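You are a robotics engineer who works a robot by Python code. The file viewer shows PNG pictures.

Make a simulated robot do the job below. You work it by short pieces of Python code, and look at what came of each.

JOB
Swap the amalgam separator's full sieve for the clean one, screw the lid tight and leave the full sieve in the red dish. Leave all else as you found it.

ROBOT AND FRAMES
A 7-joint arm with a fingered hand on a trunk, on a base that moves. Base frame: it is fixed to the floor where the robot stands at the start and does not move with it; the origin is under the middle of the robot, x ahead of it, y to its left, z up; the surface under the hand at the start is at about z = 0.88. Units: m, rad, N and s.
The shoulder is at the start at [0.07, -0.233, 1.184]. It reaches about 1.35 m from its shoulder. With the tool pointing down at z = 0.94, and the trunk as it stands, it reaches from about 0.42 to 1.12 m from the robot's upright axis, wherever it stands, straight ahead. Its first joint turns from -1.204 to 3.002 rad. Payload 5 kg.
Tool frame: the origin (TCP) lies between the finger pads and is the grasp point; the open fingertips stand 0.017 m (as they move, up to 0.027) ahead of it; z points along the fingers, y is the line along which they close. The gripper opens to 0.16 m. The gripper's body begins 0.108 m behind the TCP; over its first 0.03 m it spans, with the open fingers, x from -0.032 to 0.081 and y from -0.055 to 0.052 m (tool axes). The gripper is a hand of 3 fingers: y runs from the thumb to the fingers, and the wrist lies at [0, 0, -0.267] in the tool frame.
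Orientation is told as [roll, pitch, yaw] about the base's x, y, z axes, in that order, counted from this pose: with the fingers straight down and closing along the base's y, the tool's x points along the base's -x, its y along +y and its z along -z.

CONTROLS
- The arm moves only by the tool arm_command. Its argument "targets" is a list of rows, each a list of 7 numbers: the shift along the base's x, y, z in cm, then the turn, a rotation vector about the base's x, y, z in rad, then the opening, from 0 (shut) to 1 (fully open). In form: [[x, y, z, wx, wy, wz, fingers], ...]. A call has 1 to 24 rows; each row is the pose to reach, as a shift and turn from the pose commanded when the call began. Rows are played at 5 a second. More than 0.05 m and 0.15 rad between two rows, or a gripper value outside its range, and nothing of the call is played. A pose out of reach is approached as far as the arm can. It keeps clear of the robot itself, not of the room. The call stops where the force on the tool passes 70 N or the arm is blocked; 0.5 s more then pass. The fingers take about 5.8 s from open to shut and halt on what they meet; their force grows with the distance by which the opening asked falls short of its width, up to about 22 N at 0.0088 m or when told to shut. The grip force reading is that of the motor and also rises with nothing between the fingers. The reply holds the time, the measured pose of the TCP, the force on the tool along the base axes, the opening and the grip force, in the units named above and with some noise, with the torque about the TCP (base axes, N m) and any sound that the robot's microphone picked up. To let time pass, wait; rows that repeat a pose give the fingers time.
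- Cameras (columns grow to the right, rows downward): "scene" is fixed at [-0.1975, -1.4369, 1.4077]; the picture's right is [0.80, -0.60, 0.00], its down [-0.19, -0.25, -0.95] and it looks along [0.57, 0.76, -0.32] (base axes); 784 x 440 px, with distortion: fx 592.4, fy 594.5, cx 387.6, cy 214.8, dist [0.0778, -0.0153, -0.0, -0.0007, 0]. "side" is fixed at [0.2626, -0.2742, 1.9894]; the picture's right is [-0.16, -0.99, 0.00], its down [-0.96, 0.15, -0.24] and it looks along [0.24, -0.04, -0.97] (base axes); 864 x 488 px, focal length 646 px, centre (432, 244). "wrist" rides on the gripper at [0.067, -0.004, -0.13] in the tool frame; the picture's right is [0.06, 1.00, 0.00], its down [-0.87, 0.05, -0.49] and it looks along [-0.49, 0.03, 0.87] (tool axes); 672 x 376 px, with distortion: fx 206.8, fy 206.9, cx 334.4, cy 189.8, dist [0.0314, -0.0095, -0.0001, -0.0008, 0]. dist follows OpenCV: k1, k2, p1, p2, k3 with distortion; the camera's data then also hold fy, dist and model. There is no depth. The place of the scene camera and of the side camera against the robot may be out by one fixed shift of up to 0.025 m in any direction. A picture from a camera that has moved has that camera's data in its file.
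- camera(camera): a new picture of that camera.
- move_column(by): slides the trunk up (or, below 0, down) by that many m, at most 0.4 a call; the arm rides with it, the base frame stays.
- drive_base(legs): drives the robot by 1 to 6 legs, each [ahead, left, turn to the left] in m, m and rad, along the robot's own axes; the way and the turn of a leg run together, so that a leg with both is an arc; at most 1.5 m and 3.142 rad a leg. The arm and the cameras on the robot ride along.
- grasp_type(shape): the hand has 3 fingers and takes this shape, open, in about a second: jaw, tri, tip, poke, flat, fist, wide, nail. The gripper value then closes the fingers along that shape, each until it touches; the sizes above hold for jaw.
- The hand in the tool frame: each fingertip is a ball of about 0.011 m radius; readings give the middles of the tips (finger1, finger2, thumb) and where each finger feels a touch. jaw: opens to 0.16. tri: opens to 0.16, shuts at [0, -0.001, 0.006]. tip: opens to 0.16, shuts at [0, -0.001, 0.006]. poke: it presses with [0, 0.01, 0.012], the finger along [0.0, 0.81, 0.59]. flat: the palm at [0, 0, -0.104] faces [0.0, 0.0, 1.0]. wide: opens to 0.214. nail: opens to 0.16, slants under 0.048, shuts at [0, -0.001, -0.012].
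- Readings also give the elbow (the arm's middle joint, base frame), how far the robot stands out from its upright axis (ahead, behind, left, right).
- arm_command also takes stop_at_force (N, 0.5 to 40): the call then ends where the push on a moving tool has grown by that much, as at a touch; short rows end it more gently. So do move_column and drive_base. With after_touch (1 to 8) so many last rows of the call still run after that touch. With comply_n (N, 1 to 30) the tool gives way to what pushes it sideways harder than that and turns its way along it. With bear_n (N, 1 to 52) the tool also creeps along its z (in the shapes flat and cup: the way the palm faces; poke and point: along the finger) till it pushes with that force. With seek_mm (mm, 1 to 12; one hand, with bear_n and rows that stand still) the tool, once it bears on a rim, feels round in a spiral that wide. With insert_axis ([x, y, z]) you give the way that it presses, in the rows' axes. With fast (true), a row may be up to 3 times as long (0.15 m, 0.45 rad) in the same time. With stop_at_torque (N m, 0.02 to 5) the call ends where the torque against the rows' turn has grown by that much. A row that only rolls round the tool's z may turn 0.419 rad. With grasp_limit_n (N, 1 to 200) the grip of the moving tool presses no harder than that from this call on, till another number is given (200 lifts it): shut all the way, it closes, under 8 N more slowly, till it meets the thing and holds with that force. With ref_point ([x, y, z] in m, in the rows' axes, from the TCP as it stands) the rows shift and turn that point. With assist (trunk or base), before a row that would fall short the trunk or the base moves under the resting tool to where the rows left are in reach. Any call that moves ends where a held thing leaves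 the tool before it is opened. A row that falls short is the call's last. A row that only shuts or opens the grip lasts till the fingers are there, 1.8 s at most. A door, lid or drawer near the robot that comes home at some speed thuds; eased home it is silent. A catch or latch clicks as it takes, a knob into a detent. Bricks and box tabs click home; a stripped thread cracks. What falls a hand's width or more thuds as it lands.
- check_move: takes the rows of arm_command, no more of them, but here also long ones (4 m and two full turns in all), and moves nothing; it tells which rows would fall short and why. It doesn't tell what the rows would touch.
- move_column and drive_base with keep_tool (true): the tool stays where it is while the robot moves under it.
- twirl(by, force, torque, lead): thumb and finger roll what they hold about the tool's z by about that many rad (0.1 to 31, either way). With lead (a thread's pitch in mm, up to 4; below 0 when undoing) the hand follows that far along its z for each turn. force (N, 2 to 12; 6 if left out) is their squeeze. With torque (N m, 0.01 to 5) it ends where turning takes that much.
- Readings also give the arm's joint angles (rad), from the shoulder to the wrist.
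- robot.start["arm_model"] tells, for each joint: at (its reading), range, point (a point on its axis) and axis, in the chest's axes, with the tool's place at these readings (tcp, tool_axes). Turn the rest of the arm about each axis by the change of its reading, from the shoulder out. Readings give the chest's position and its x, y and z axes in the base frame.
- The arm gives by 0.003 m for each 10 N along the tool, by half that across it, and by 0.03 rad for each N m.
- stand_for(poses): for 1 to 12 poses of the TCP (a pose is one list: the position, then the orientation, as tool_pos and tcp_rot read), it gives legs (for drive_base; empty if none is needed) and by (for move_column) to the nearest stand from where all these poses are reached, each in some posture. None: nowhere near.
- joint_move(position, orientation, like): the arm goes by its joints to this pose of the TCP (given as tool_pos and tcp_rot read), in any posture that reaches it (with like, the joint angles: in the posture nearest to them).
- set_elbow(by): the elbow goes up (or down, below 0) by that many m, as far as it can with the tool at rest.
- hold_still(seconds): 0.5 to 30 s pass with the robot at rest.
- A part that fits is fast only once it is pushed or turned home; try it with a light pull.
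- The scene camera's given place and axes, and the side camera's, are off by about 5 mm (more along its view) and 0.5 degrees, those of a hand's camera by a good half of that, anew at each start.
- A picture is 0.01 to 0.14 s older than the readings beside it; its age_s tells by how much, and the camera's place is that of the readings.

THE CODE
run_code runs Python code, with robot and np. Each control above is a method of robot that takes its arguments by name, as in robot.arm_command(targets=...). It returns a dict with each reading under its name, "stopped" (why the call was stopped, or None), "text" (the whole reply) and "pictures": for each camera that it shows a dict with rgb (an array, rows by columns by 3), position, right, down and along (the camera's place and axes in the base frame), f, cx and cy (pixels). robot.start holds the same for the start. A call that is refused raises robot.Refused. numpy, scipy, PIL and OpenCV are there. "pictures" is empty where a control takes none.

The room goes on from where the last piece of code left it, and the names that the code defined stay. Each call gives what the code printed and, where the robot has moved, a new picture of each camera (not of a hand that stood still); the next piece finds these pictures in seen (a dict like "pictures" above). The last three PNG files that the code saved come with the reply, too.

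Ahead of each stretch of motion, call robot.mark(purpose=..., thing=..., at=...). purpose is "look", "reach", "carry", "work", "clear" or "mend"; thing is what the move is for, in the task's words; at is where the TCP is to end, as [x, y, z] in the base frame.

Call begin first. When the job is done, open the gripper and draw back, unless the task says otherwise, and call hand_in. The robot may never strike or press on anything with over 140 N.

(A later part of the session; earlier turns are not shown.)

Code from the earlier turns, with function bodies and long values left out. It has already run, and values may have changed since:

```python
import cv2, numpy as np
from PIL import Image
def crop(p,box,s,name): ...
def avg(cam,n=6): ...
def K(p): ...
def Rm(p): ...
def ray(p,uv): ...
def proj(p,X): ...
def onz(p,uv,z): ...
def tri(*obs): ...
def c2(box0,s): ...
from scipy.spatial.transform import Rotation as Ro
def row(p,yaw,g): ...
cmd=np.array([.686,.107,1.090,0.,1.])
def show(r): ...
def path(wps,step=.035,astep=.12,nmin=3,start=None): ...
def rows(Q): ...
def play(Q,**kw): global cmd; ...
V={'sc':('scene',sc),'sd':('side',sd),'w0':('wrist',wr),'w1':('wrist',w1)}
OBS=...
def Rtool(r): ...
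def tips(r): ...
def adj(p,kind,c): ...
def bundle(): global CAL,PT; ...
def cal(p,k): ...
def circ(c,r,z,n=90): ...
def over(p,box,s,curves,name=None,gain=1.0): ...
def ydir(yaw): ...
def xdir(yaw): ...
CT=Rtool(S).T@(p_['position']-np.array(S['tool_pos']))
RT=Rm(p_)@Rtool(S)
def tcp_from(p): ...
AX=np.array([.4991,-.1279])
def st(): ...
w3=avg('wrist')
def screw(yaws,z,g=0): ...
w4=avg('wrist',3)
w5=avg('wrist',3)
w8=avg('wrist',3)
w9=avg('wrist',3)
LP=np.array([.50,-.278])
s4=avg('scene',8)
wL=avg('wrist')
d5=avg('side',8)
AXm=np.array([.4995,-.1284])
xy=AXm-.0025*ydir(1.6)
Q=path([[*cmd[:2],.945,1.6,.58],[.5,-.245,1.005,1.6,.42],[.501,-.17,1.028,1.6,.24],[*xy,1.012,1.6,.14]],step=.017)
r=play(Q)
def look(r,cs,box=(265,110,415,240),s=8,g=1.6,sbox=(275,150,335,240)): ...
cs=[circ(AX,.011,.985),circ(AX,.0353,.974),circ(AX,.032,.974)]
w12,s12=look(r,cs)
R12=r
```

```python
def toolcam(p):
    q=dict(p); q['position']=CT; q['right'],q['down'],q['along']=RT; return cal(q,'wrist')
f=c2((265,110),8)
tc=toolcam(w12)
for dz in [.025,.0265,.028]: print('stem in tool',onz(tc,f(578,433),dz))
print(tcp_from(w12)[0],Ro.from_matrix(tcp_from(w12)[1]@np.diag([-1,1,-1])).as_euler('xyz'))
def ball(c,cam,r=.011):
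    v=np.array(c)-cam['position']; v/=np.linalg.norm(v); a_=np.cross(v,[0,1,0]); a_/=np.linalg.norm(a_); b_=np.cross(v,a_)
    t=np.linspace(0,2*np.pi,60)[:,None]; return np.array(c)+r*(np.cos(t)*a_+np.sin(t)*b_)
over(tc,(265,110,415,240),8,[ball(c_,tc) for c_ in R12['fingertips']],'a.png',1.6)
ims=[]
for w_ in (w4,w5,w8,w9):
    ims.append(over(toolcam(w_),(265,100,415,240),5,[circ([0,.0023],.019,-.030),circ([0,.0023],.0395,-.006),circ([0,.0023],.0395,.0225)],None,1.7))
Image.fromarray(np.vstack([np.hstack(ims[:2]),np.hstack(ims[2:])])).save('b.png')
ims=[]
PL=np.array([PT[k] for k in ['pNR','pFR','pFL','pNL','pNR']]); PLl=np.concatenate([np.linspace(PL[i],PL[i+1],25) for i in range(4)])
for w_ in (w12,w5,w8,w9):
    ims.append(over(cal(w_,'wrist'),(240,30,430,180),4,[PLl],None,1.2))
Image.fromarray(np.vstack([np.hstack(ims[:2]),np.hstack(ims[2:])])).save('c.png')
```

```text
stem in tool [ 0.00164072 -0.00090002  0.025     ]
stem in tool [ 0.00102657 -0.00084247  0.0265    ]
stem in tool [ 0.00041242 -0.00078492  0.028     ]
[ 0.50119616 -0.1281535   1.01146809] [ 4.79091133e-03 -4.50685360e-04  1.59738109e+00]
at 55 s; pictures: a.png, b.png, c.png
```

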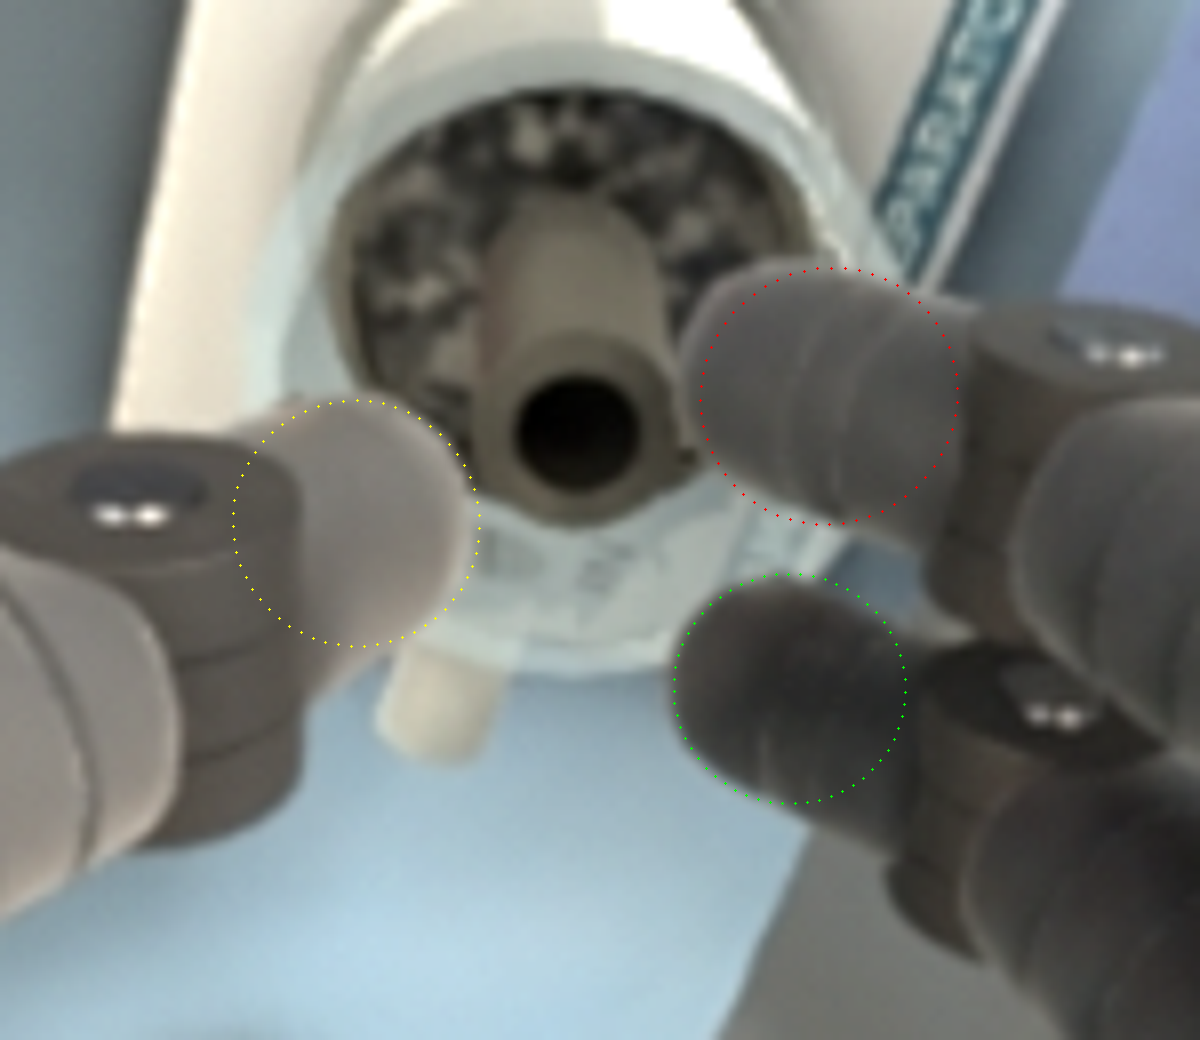

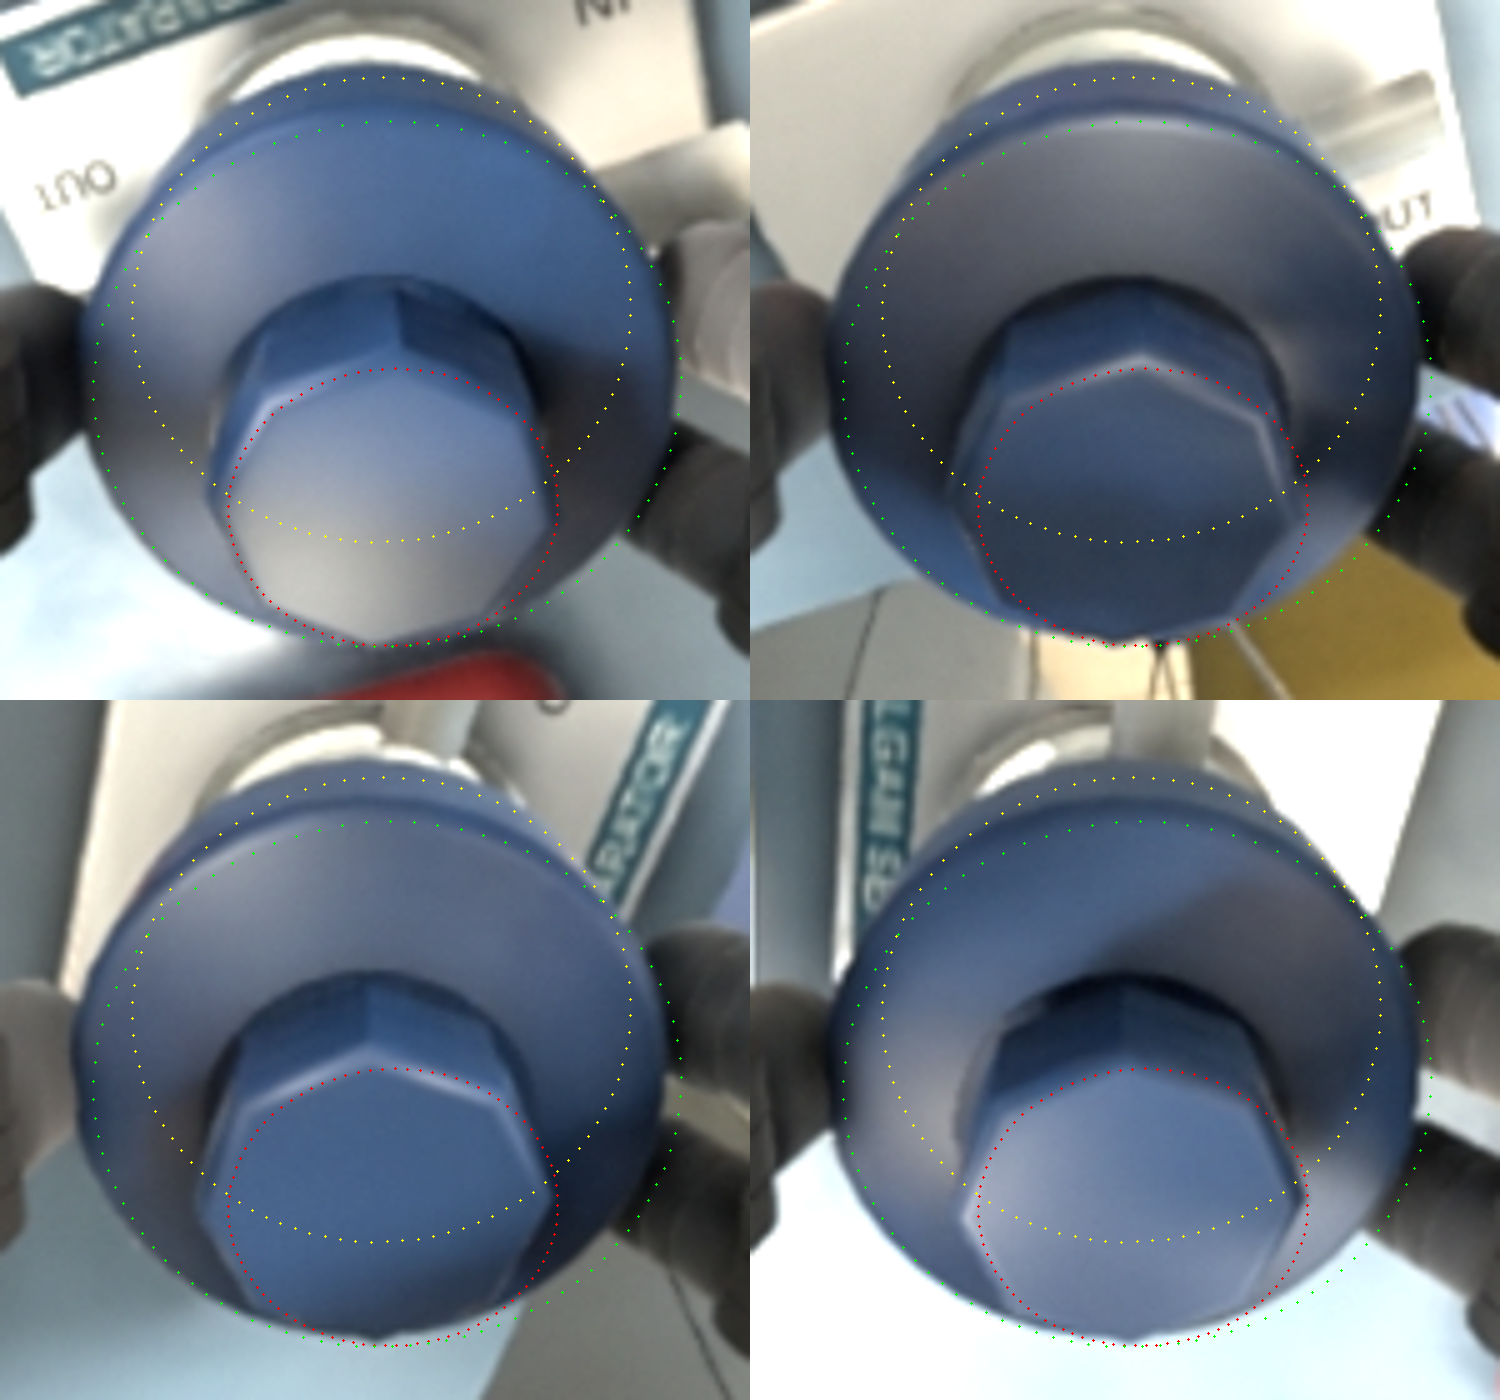

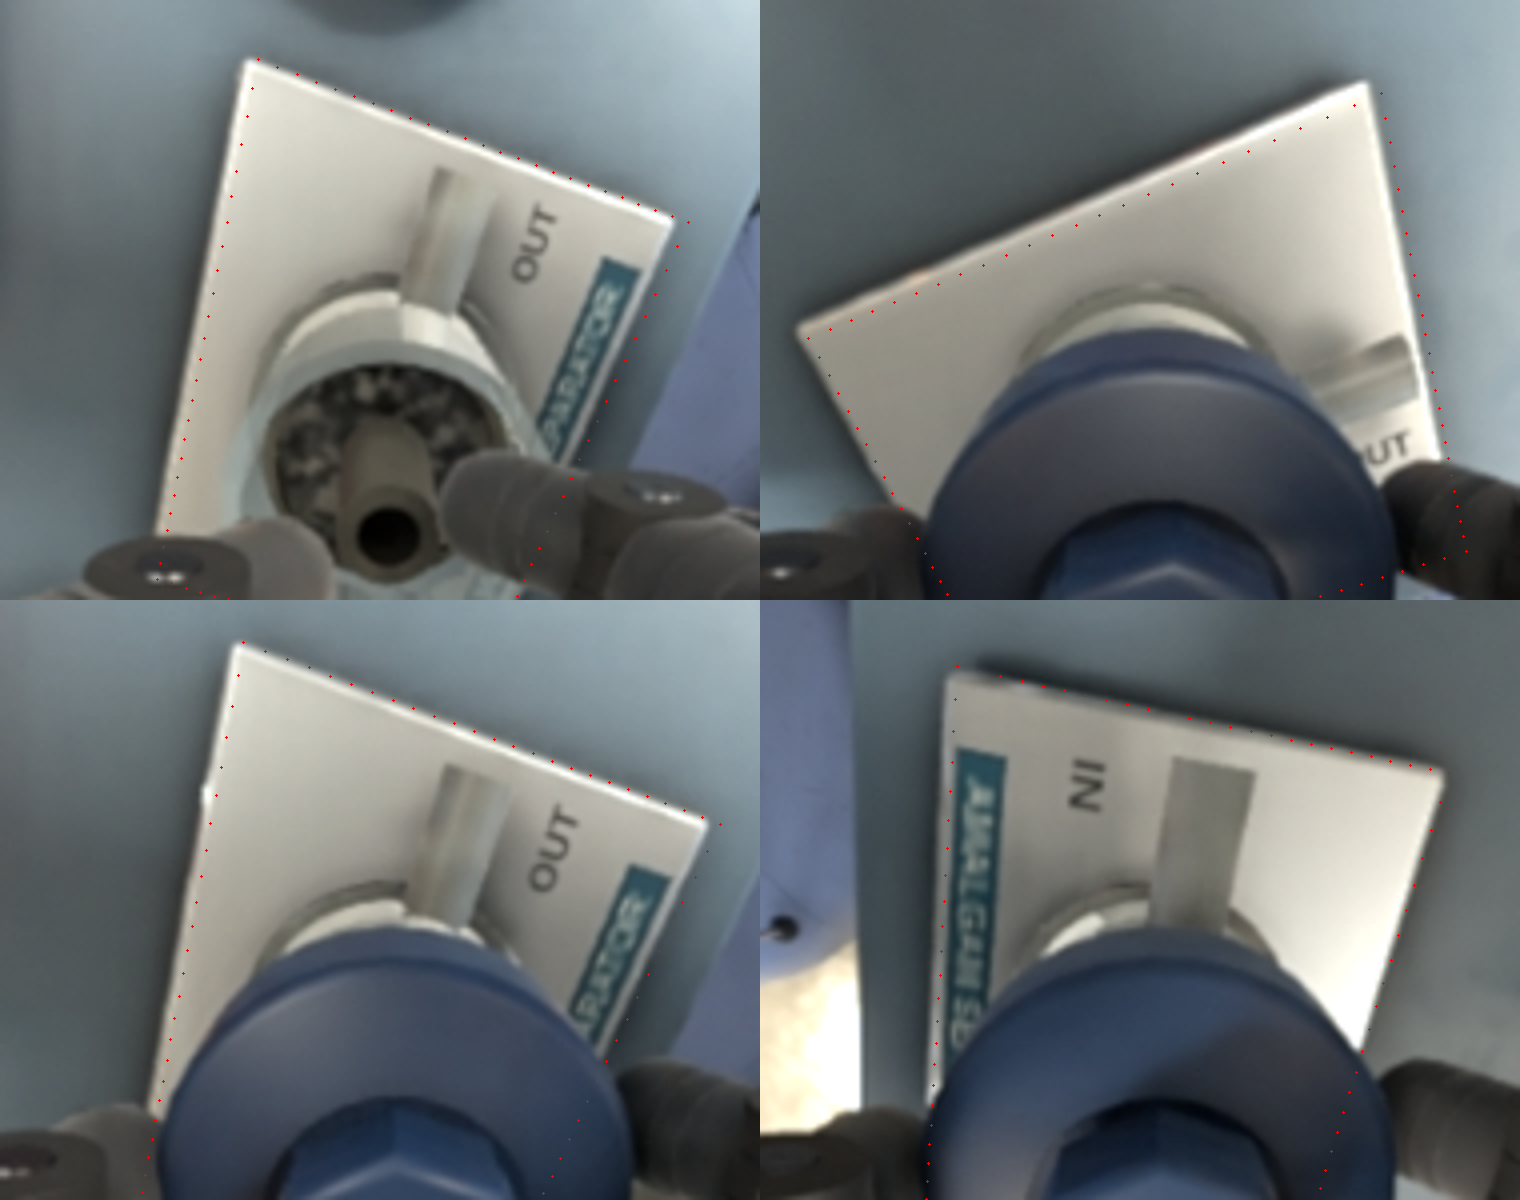

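```python
g=c2((240,30),4); h=c2((250,220),7); k4=c2((220,20),3.5)
for n,w_ in dict(w12=w12,w5=w5,w8=w8,w9=w9,wL=wL,w4=w4,w3=w3).items(): V[n]=('wrist',w_)
OBS['pFR'].update(w12=g(245,58),w5=g(1367-760,80),w8=g(235,643-600),wL=h(217,84))
OBS['pNR'].update(w12=g(676,217),w8=g(708,821-600),wL=h(1052,272),w4=k4(942-840,311),w3=k4(108,436))
OBS['pFL'].update(w5=g(794-760,328),w9=g(1445-760,772-600),wL=h(60,715),w3=k4(720,409))
OBS['pNL'].update(w9=g(947-760,671-600),w4=k4(1456-840,117),w3=k4(487,46))
OBS['fstem']={'w12':f(578,433),'sd':c2((290,240),13)(365,351),'sc':c2((280,178),17)(399,167)}
bundle()
tc=toolcam(w12)
print('stem in tool',onz(tc,f(578,433),.0265))
m=c2((265,100),5)
print('knob in tool',[onz(tc,m(*u),-.030).round(4) for u in [(380,503),(376,502),(372,500),(382,503)]])
over(tc,(265,110,415,240),8,[ball(c_,tc) for c_ in R12['fingertips']],'a.png',1.6);
```

```text
pNR w12 [ 1. -0.]
pFR w1 [ 0.9 -1.1]
pFR w5 [0.3 0.9]
pFR wL [-1.5  0.3]
pNL w2 [-2.9 -0.6]
pNL w9 [ 1.4 -1.5]
pFL w2 [-0.9  0.6]
pFL w5 [2.2 0.7]
pin sc [-0.2 -1.2]
g2 w0 [0.1 1. ]
known sc [0.1 0.9]
known sc [0.3 0.5]
known sc [-0.1 -0.1]
known sc [-0.5 -1.2]
known sc [ 0.1 -0.6]
known sc [-0.3 -1.3]
known sd [-0.9  1. ]
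known w1 [-0.8 -2.4]
known w1 [-2.9 -2.2]
known w1 [-2.6 -2.7]
scene [-0.0054  0.004  -0.005   0.0046  0.0036 -0.0005]
side [-0.0101  0.0019  0.0088 -0.0006 -0.0087  0.0023]
wrist [-0.0006  0.0015  0.0006  0.0042 -0.003   0.0021]
knob [ 0.5004 -0.1279  1.0124] [0.0005 0.0005 0.0016]
pNR [ 0.4266 -0.1887  0.8898] [0.0003 0.0003 0.0014]
pFR [ 0.5431 -0.2127  0.8896] [0.0005 0.0003 0.0015]
pNL [ 0.4586 -0.0439  0.8909] [0.0004 0.0004 0.0017]
pFL [ 0.5732 -0.069   0.8907] [0.0003 0.0004 0.0014]
pin [0.6908 0.0257 0.9504] [0.0008 0.0005 0.0017]
pin2 [0.6762 0.0114 0.9381] [0.0006 0.0005 0.0017]
tFL [1.0694 0.0883 0.8791] [0.0022 0.0013 0.0019]
tNL [0.4839 0.2063 0.8789] [0.0011 0.0015 0.0019]
tNR [ 0.2604 -0.8907  0.8792] [0.0017 0.0029 0.0019]
nNL [ 0.5648 -0.3154  0.8839] [0.0009 0.0013 0.0017]
nNR [ 0.5277 -0.4305  0.8837] [0.0008 0.0013 0.0017]
nFR [ 0.6415 -0.4679  0.8848] [0.0012 0.0014 0.0018]
nFL [ 0.6777 -0.3552  0.8854] [0.0009 0.0014 0.0017]
stem [ 0.6032 -0.3921  0.9731] [0.001  0.0015 0.0017]
g1 [0.846  0.0069 0.8837] [0.0017 0.0009 0.0024]
g2 [0.9469 0.0795 0.8821] [0.0023 0.001  0.0024]
y1 [ 0.8092 -0.3043  0.8996] [0.0011 0.0013 0.0018]
fstem [ 0.5006 -0.1281  0.9832] [0.0004 0.0007 0.0019]
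stem in tool [0.00066698 0.00027167 0.0265    ]
knob in tool [array([ 0.0016,  0.0018, -0.03  ]), array([ 0.0017,  0.0014, -0.03  ]), array([ 0.0019,  0.0009, -0.03  ]), array([ 0.0016,  0.0021, -0.03  ])]
at 55 s; pictures: a.png
```

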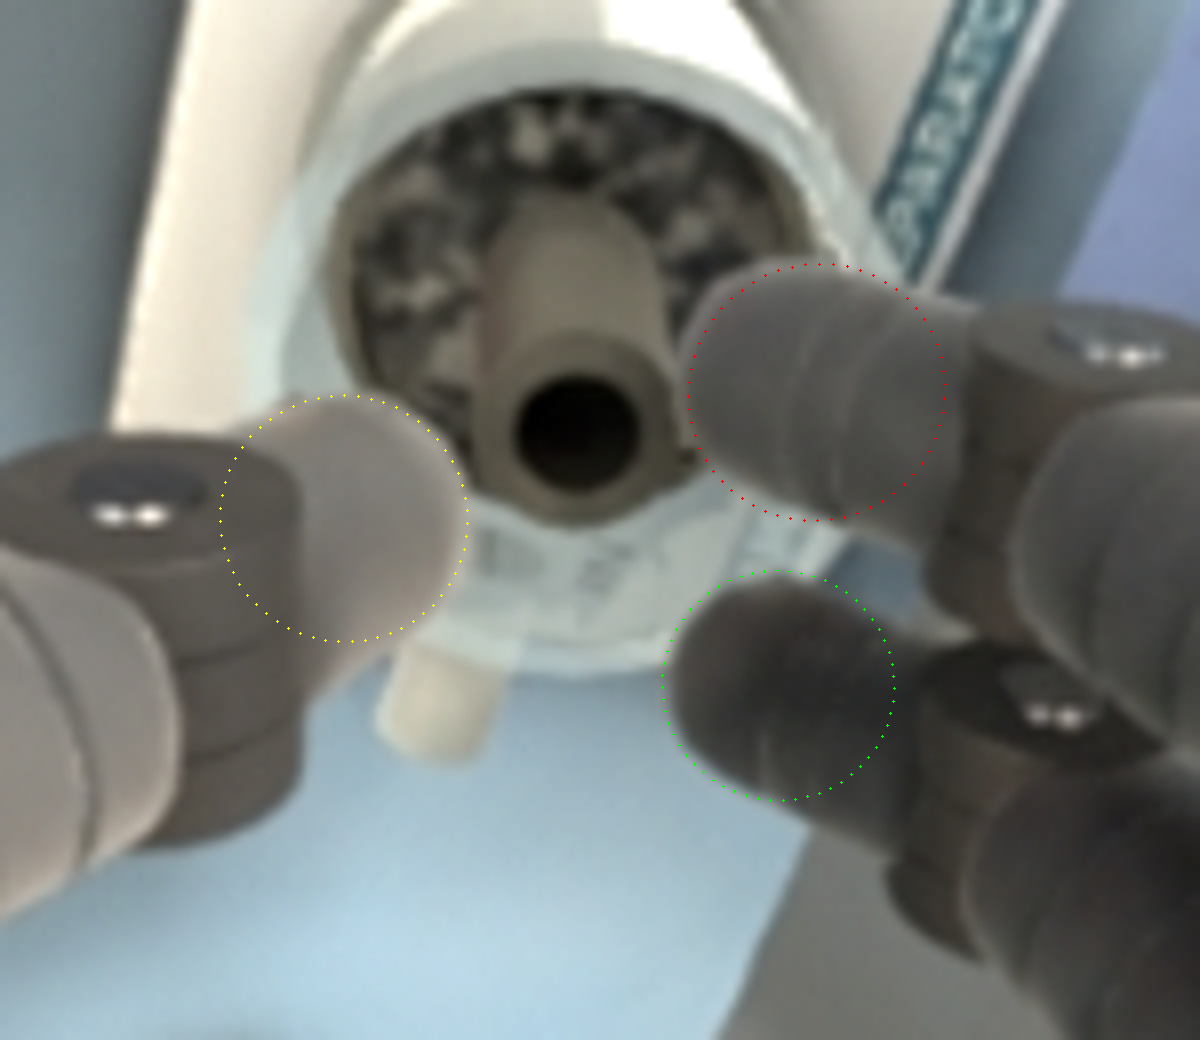

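```python
AX=np.array([.5004,-.1281])
xy=cmd[:2]+[.0016,0]
robot.mark(purpose='reach',thing='full sieve',at=[*xy.tolist(),.986])
r=play([[*xy,z,1.6,.14] for z in [1.008,1.003,.998,.994,.991,.989,.9875,.986,.985]],stop_at_force=2.5)
cs=[circ(AX,.011,.984),circ(AX,.0353,.973),circ(AX,.032,.973)]
w13,s13=look(r,cs); R13=r
```

```text
t: 57.2
tool_pos: [0.503, -0.131, 0.9864]
tcp_rot: [0.005, 0.002, 1.6]
contact_force: [-0.9, 0.4, 0.6]
ft_torque: [-0.02, -0.02, 0.01]
gripper_width: 0.0231
grip_force: 0.1
shape: jaw
fingertips: [[0.0146, 0.0214, 0.006], [-0.015, 0.0214, 0.0058], [-0.0004, -0.0222, 0.0043]]
touch: [[0.0208, 0.0263, 0.0159], -, [0.0067, -0.0283, 0.0136]]
joint angles: [2.283, 0.625, -1.972, 2.423, -1.171, 0.401, 0.164]
elbow: [0.4408, -0.5353, 1.4824]
joints allow a turn about the tool's z of: [2.793, -3.142]
trunk travel left (down, up): [-0.572, 0.368]
robot x, y, heading: [0.0023, 0.0001, 0.002]
stands out: [0.58, 0.28, 0.28, 0.63]
chest position: [0.0049, -0.0042, 1.1799]
chest axes: [[1.0, 0.0, -0.0035], [0.0, 1.0, 0.0035], [0.0035, -0.0035, 1.0]]
stopped in row 9: the force on the tool changed by as much as was asked; the commanded pose now lies on the row's line, as far along as the tool got
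!! cmd must be re-synced
cmd [ 0.503  -0.131   0.9864  1.6     0.14  ]
at 57 s; pictures: scene, wrist, side, a.png, b.png
```

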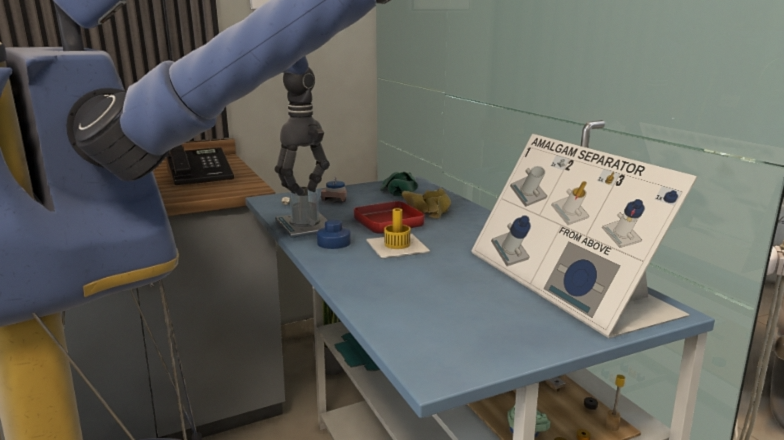

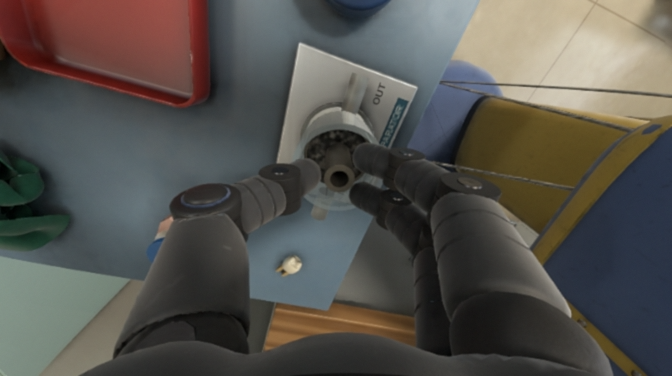

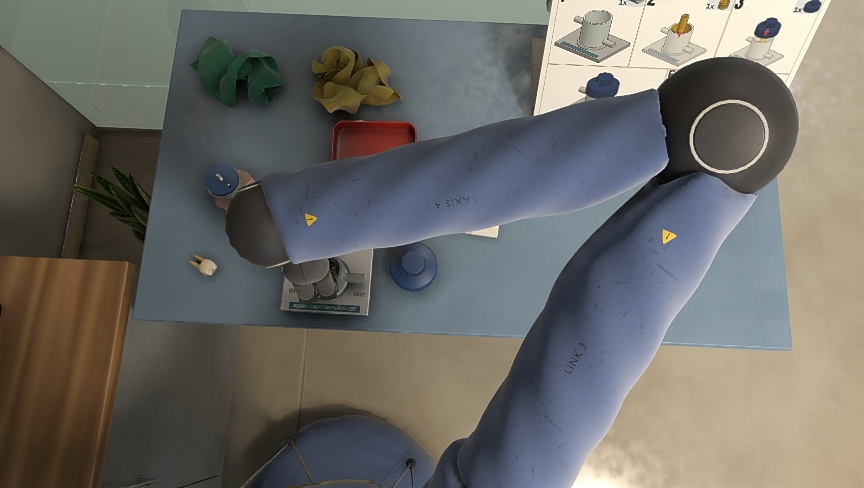

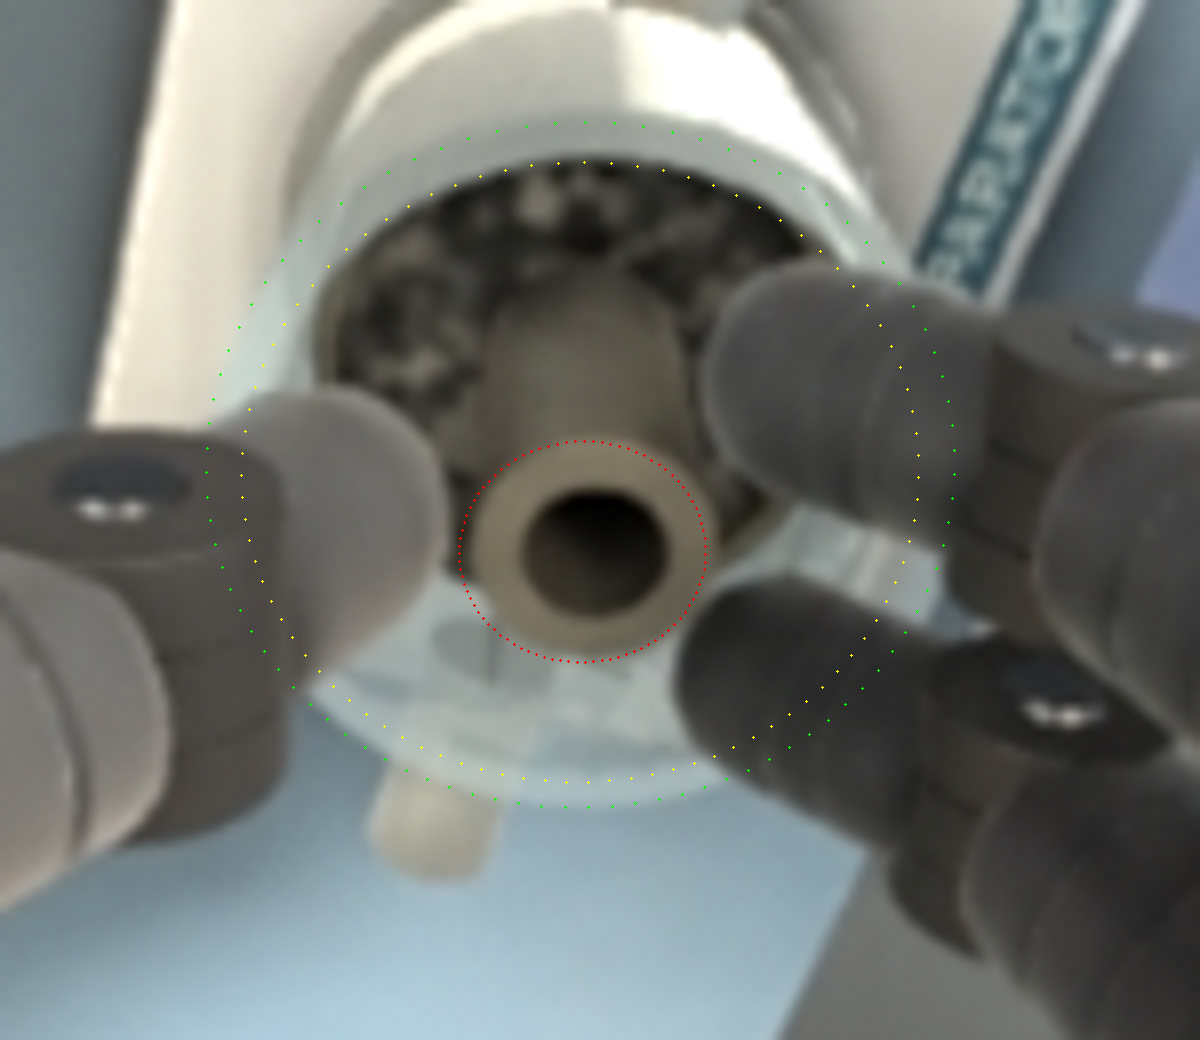

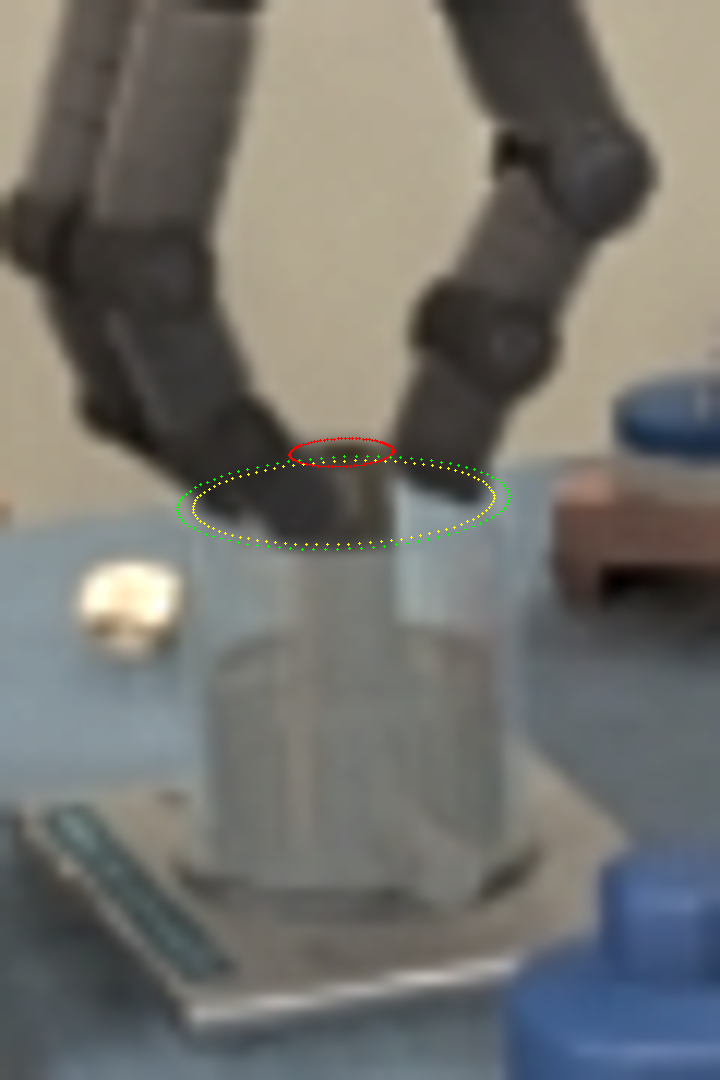

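```python
print('stem in tool',onz(tc,f(595,552),.0025), tcp_from(w13)[0])
cmd[:3]=[.5033,-.1303,.9864]
xy=np.array([.5033,-.1285])
robot.mark(purpose='reach',thing='full sieve',at=[*xy.tolist(),.985])
r=play([[*xy,.9858,1.6,.115],[*xy,.9855,1.6,0],[*xy,.9855,1.6,0]],grasp_limit_n=14)
w14,s14=look(r,cs); R14=r
```

```text
stem in tool [-0.00077699  0.00167882  0.0025    ] [ 0.50096173 -0.12899359  0.98591694]
t: 58.4
tool_pos: [0.5021, -0.1257, 0.9852]
tcp_rot: [0.005, 0.002, 1.6]
contact_force: [-0.9, 0.3, -0.8]
ft_torque: [0.01, 0.03, 0.02]
gripper_width: 0.017
grip_force: 9.8
shape: jaw
fingertips: [[0.0148, 0.0171, 0.0049], [-0.015, 0.0153, 0.0049], [-0.0001, -0.0166, 0.0029]]
touch: [[0.0075, 0.0108, 0.0045], [-0.0081, 0.0089, 0.005], [0.0005, -0.0068, 0.0028]]
joint angles: [2.279, 0.618, -1.969, 2.423, -1.169, 0.401, 0.171]
elbow: [0.4434, -0.53, 1.48]
joints allow a turn about the tool's z of: [2.793, -3.142]
trunk travel left (down, up): [-0.572, 0.368]
robot x, y, heading: [0.0023, 0.0001, 0.002]
stands out: [0.578, 0.28, 0.28, 0.627]
chest position: [0.0052, -0.0044, 1.18]
chest axes: [[1.0, 0.0, -0.0037], [0.0, 1.0, 0.0036], [0.0037, -0.0036, 1.0]]
cmd [ 0.5033 -0.1285  0.9855  1.6     0.    ]
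at 58 s; pictures: scene, wrist, side, a.png, b.png
```

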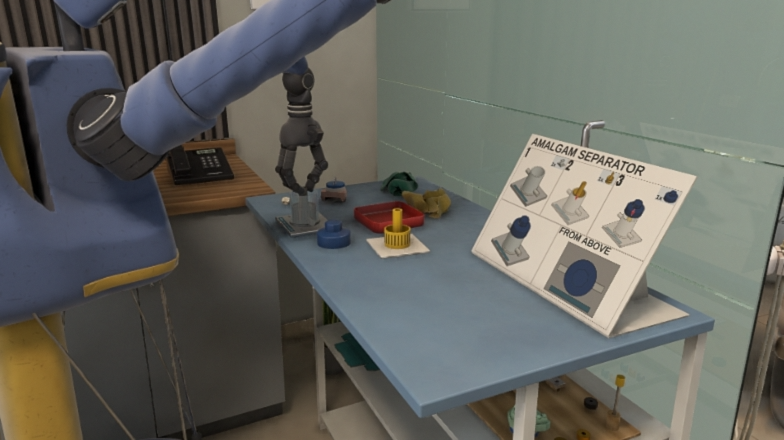

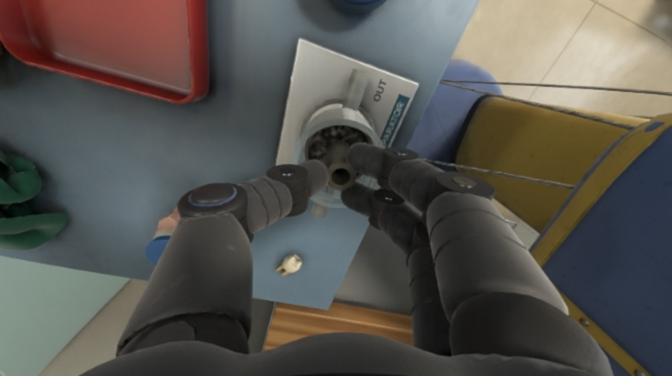

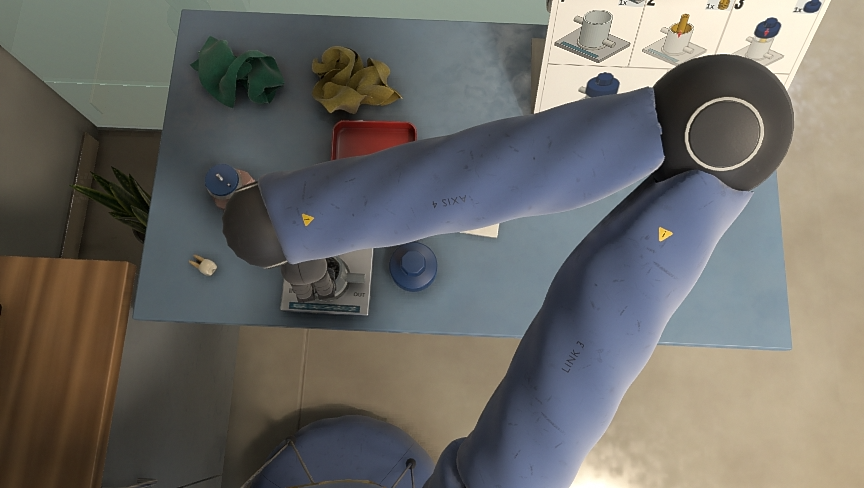

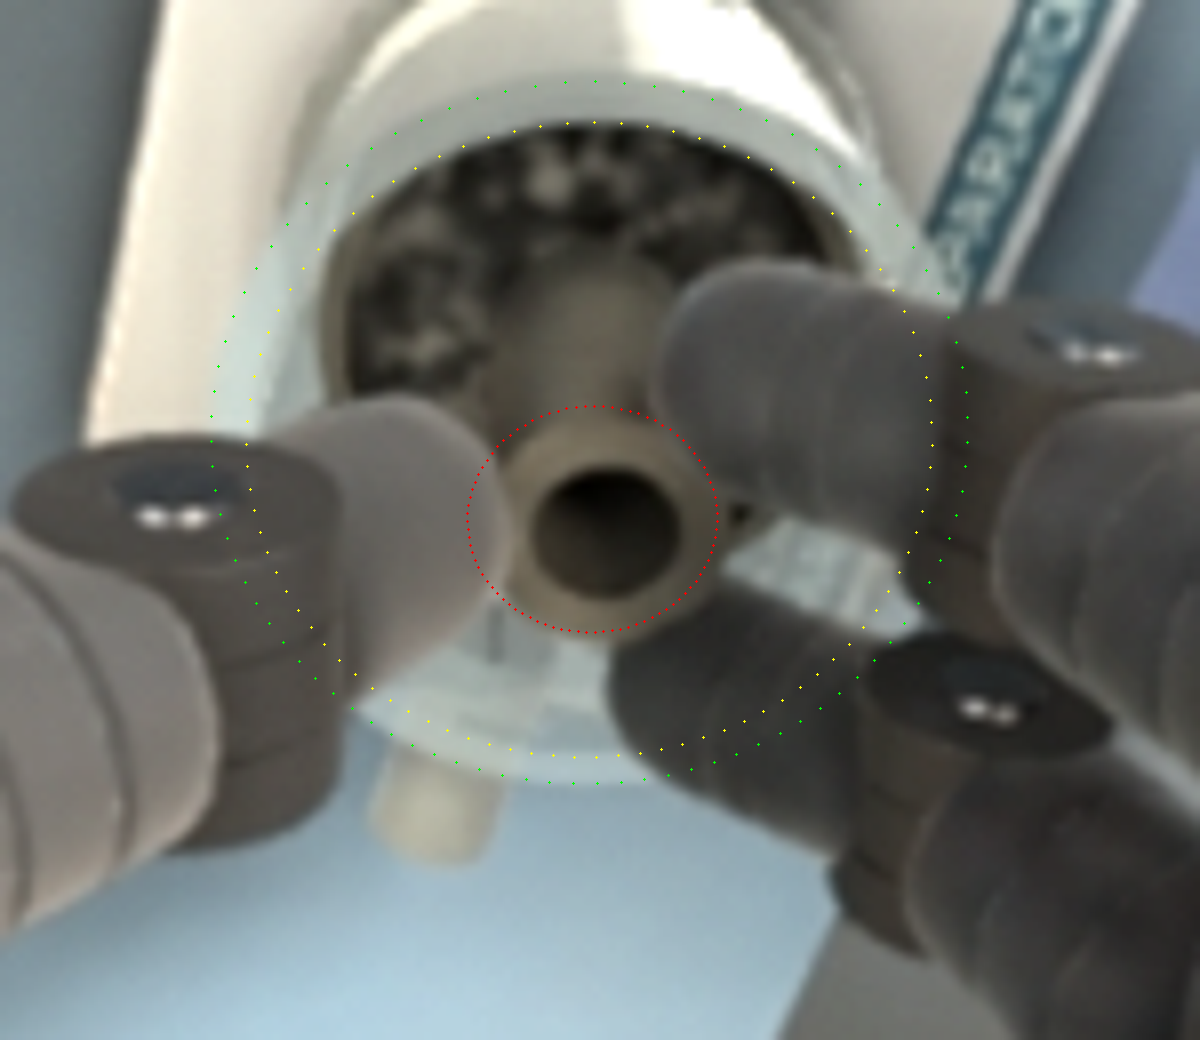

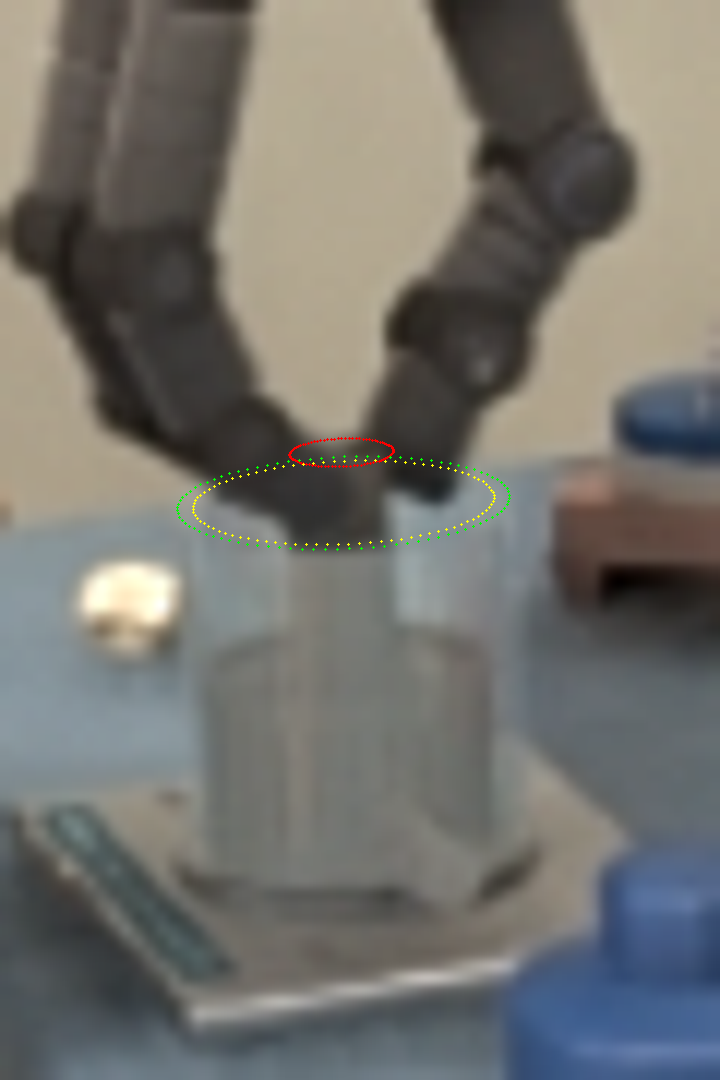

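```python
robot.mark(purpose='reach',thing='full sieve',at=[*xy.tolist(),.982])
xy=np.array([.5036,-.1292])
r=play([[*cmd[:4],.115]]+[[*xy,z,1.6,.115] for z in [.9845,.9835,.9825,.9818]],stop_at_force=6)
r=play([[*cmd[:4],0]]*2,grasp_limit_n=16)
w14,s14=look(r,cs); R14=r
```

```text
t: 59.9
tool_pos: [0.5022, -0.1273, 0.9818]
tcp_rot: [0.005, 0.0, 1.6]
contact_force: [-0.6, 1.2, 0.9]
ft_torque: [0.04, 0.01, 0.0]
gripper_width: 0.0202
grip_force: 0.2
shape: jaw
fingertips: [[0.0148, 0.0171, 0.0049], [-0.015, 0.0161, 0.0035], [-0.0001, -0.0181, 0.0026]]
touch: [[0.006, 0.011, 0.0056], [-0.0093, 0.009, 0.004], [0.0013, -0.0067, 0.0034]]
joint angles: [2.272, 0.62, -1.972, 2.423, -1.169, 0.391, 0.168]
elbow: [0.4414, -0.5294, 1.4781]
joints allow a turn about the tool's z of: [2.793, -3.142]
trunk travel left (down, up): [-0.572, 0.368]
robot x, y, heading: [0.0023, 0.0001, 0.002]
stands out: [0.579, 0.28, 0.28, 0.628]
chest position: [0.005, -0.0042, 1.1799]
chest axes: [[1.0, 0.0, -0.0035], [0.0, 1.0, 0.0035], [0.0035, -0.0035, 1.0]]
cmd [ 0.5036 -0.1292  0.9818  1.6     0.115 ]
t: 61.0
tool_pos: [0.5023, -0.1275, 0.9816]
tcp_rot: [0.005, 0.002, 1.6]
contact_force: [1.0, 0.5, 1.3]
mean force: [-0.02, 0.03, 0.43]
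ft_torque: [0.01, 0.02, -0.02]
gripper_width: 0.0152
grip_force: 11.1
shape: jaw
fingertips: [[0.0149, 0.0157, 0.0049], [-0.0156, 0.015, 0.0045], [0.0, -0.0151, 0.0032]]
touch: [[0.0086, 0.0103, 0.0053], [-0.0081, 0.0099, 0.0047], [0.001, -0.0061, 0.0033]]
joint angles: [2.272, 0.62, -1.974, 2.423, -1.169, 0.391, 0.168]
elbow: [0.4414, -0.5294, 1.4781]
joints allow a turn about the tool's z of: [2.793, -3.142]
trunk travel left (down, up): [-0.572, 0.368]
robot x, y, heading: [0.0023, 0.0001, 0.002]
stands out: [0.578, 0.28, 0.28, 0.628]
chest position: [0.0051, -0.0043, 1.18]
chest axes: [[1.0, 0.0, -0.0036], [0.0, 1.0, 0.0036], [0.0036, -0.0036, 1.0]]
cmd [ 0.5036 -0.1292  0.9818  1.6     0.    ]
at 61 s; pictures: scene, wrist, side, a.png, b.png
```

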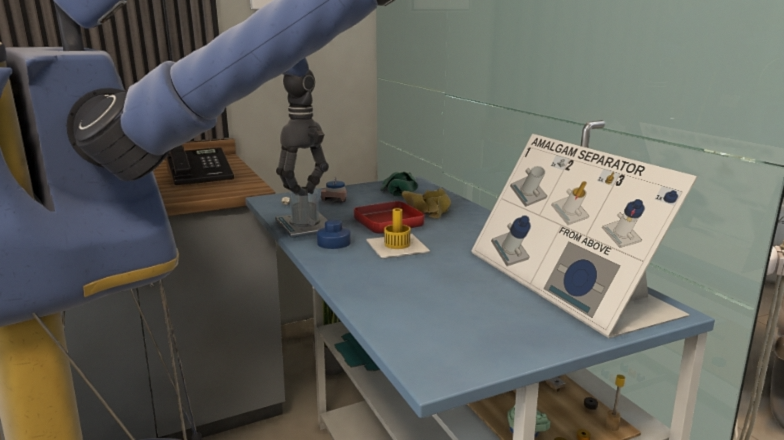

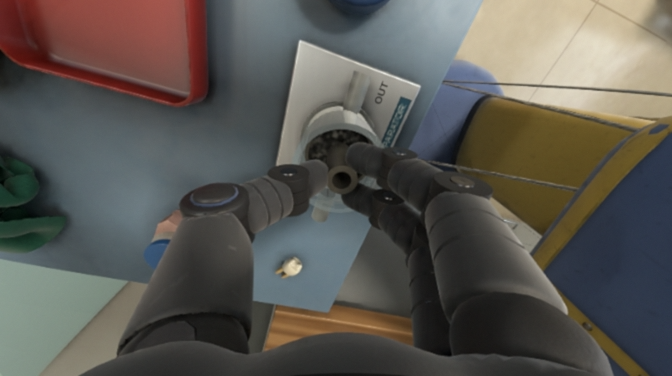

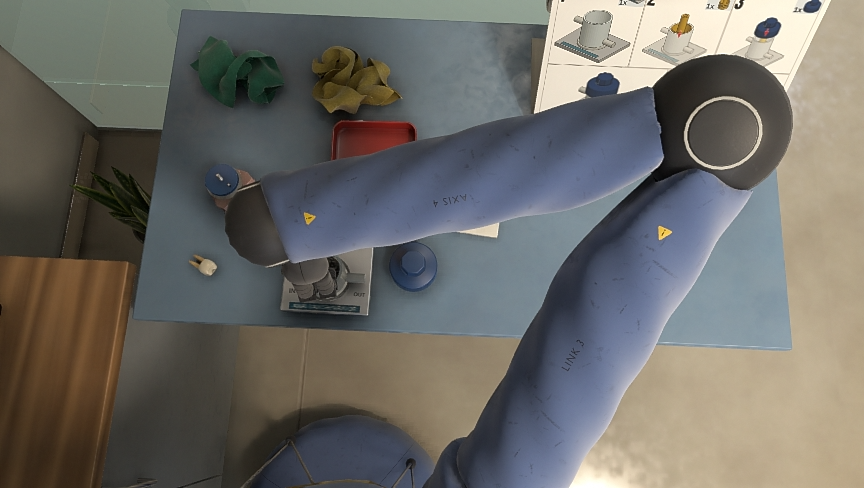

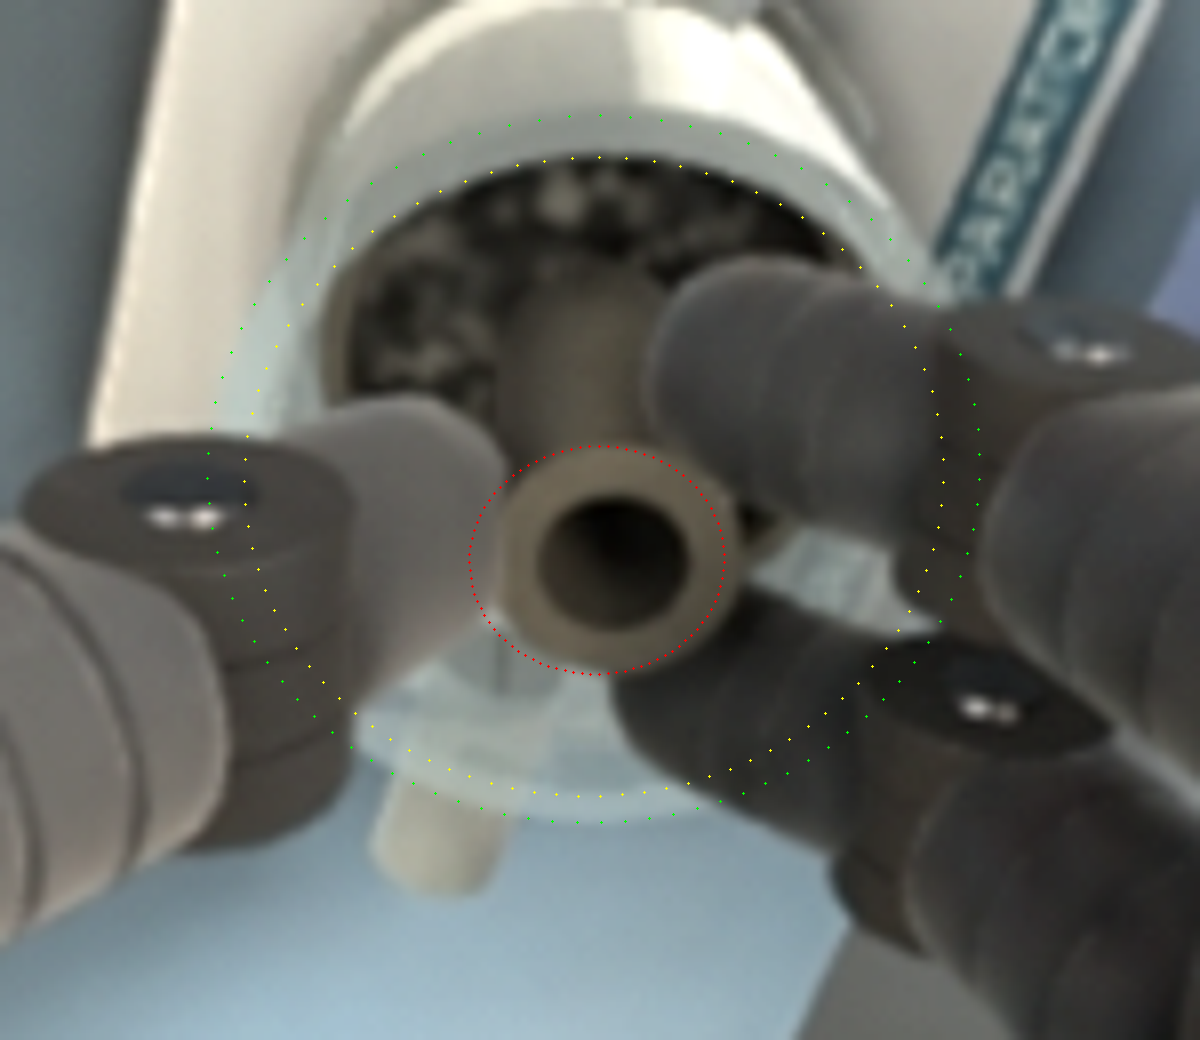

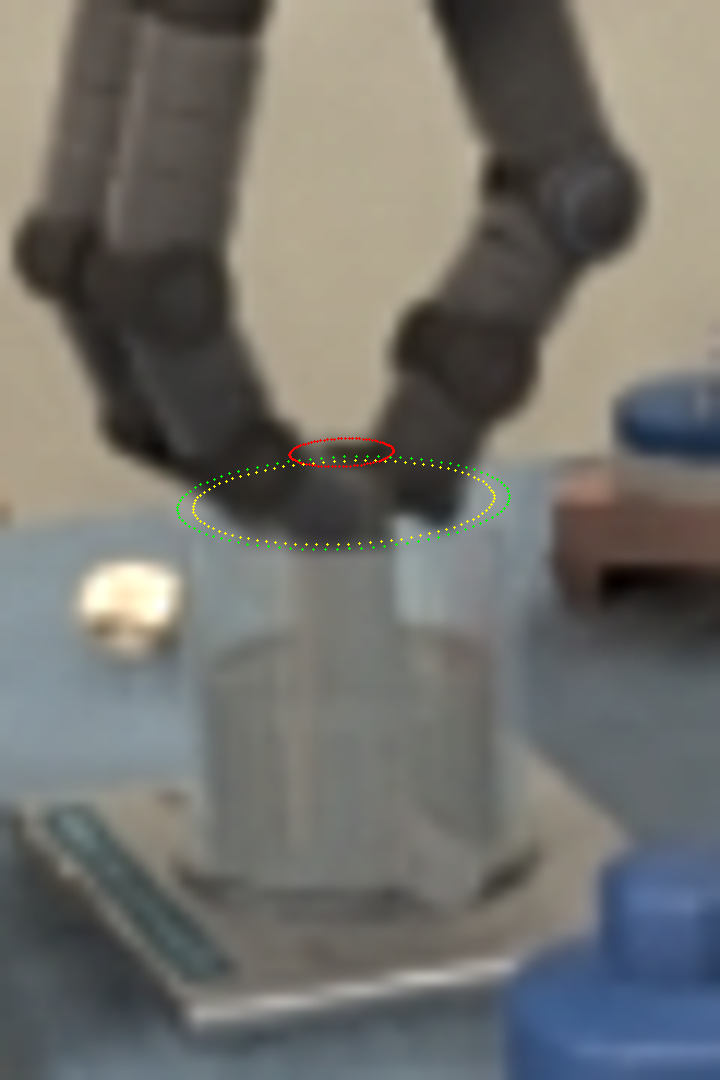

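```python
SEAT=cmd.copy()
DC=np.mean([onz(cal(d5,'side'),uv,.91)[:2] for uv in [(416,122),(329,201)]],0); print(DC)
robot.mark(purpose='carry',thing='full sieve',at=[*DC.tolist(),.97])
xy=cmd[:2]+[.0006,0]
r=play([[*xy,z,1.6,0] for z in np.linspace(.9818,1.076,20)[1:]],stop_at_force=7)
w15,s15=look(r,cs,sbox=(272,135,338,240)); R15=r
```

```text
[ 0.69193487 -0.2362947 ]
t: 65.3
tool_pos: [0.505, -0.1283, 1.076]
tcp_rot: [0.005, 0.0, 1.6]
contact_force: [0.6, 0.3, -2.2]
ft_torque: [-0.03, -0.01, 0.0]
gripper_width: 0.0122
grip_force: 15.9
shape: jaw
fingertips: [[0.0149, 0.0157, 0.0049], [-0.0146, 0.0145, 0.0054], [0.0002, -0.0144, 0.0033]]
touch: [[0.0084, 0.0104, 0.0042], [-0.0086, 0.0091, 0.0054], [0.0011, -0.0061, 0.0042]]
joint angles: [2.41, 0.639, -1.908, 2.361, -1.225, 0.595, 0.113]
elbow: [0.394, -0.5413, 1.5282]
joints allow a turn about the tool's z of: [2.793, -3.142]
trunk travel left (down, up): [-0.572, 0.368]
robot x, y, heading: [0.0023, 0.0001, 0.002]
stands out: [0.579, 0.28, 0.28, 0.636]
chest position: [0.0043, -0.0044, 1.1818]
chest axes: [[1.0, 0.0, -0.0034], [0.0, 1.0, 0.0037], [0.0034, -0.0037, 1.0]]
cmd [ 0.5042 -0.1292  1.076   1.6     0.    ]
at 65 s; pictures: scene, wrist, side, a.png, b.png
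```

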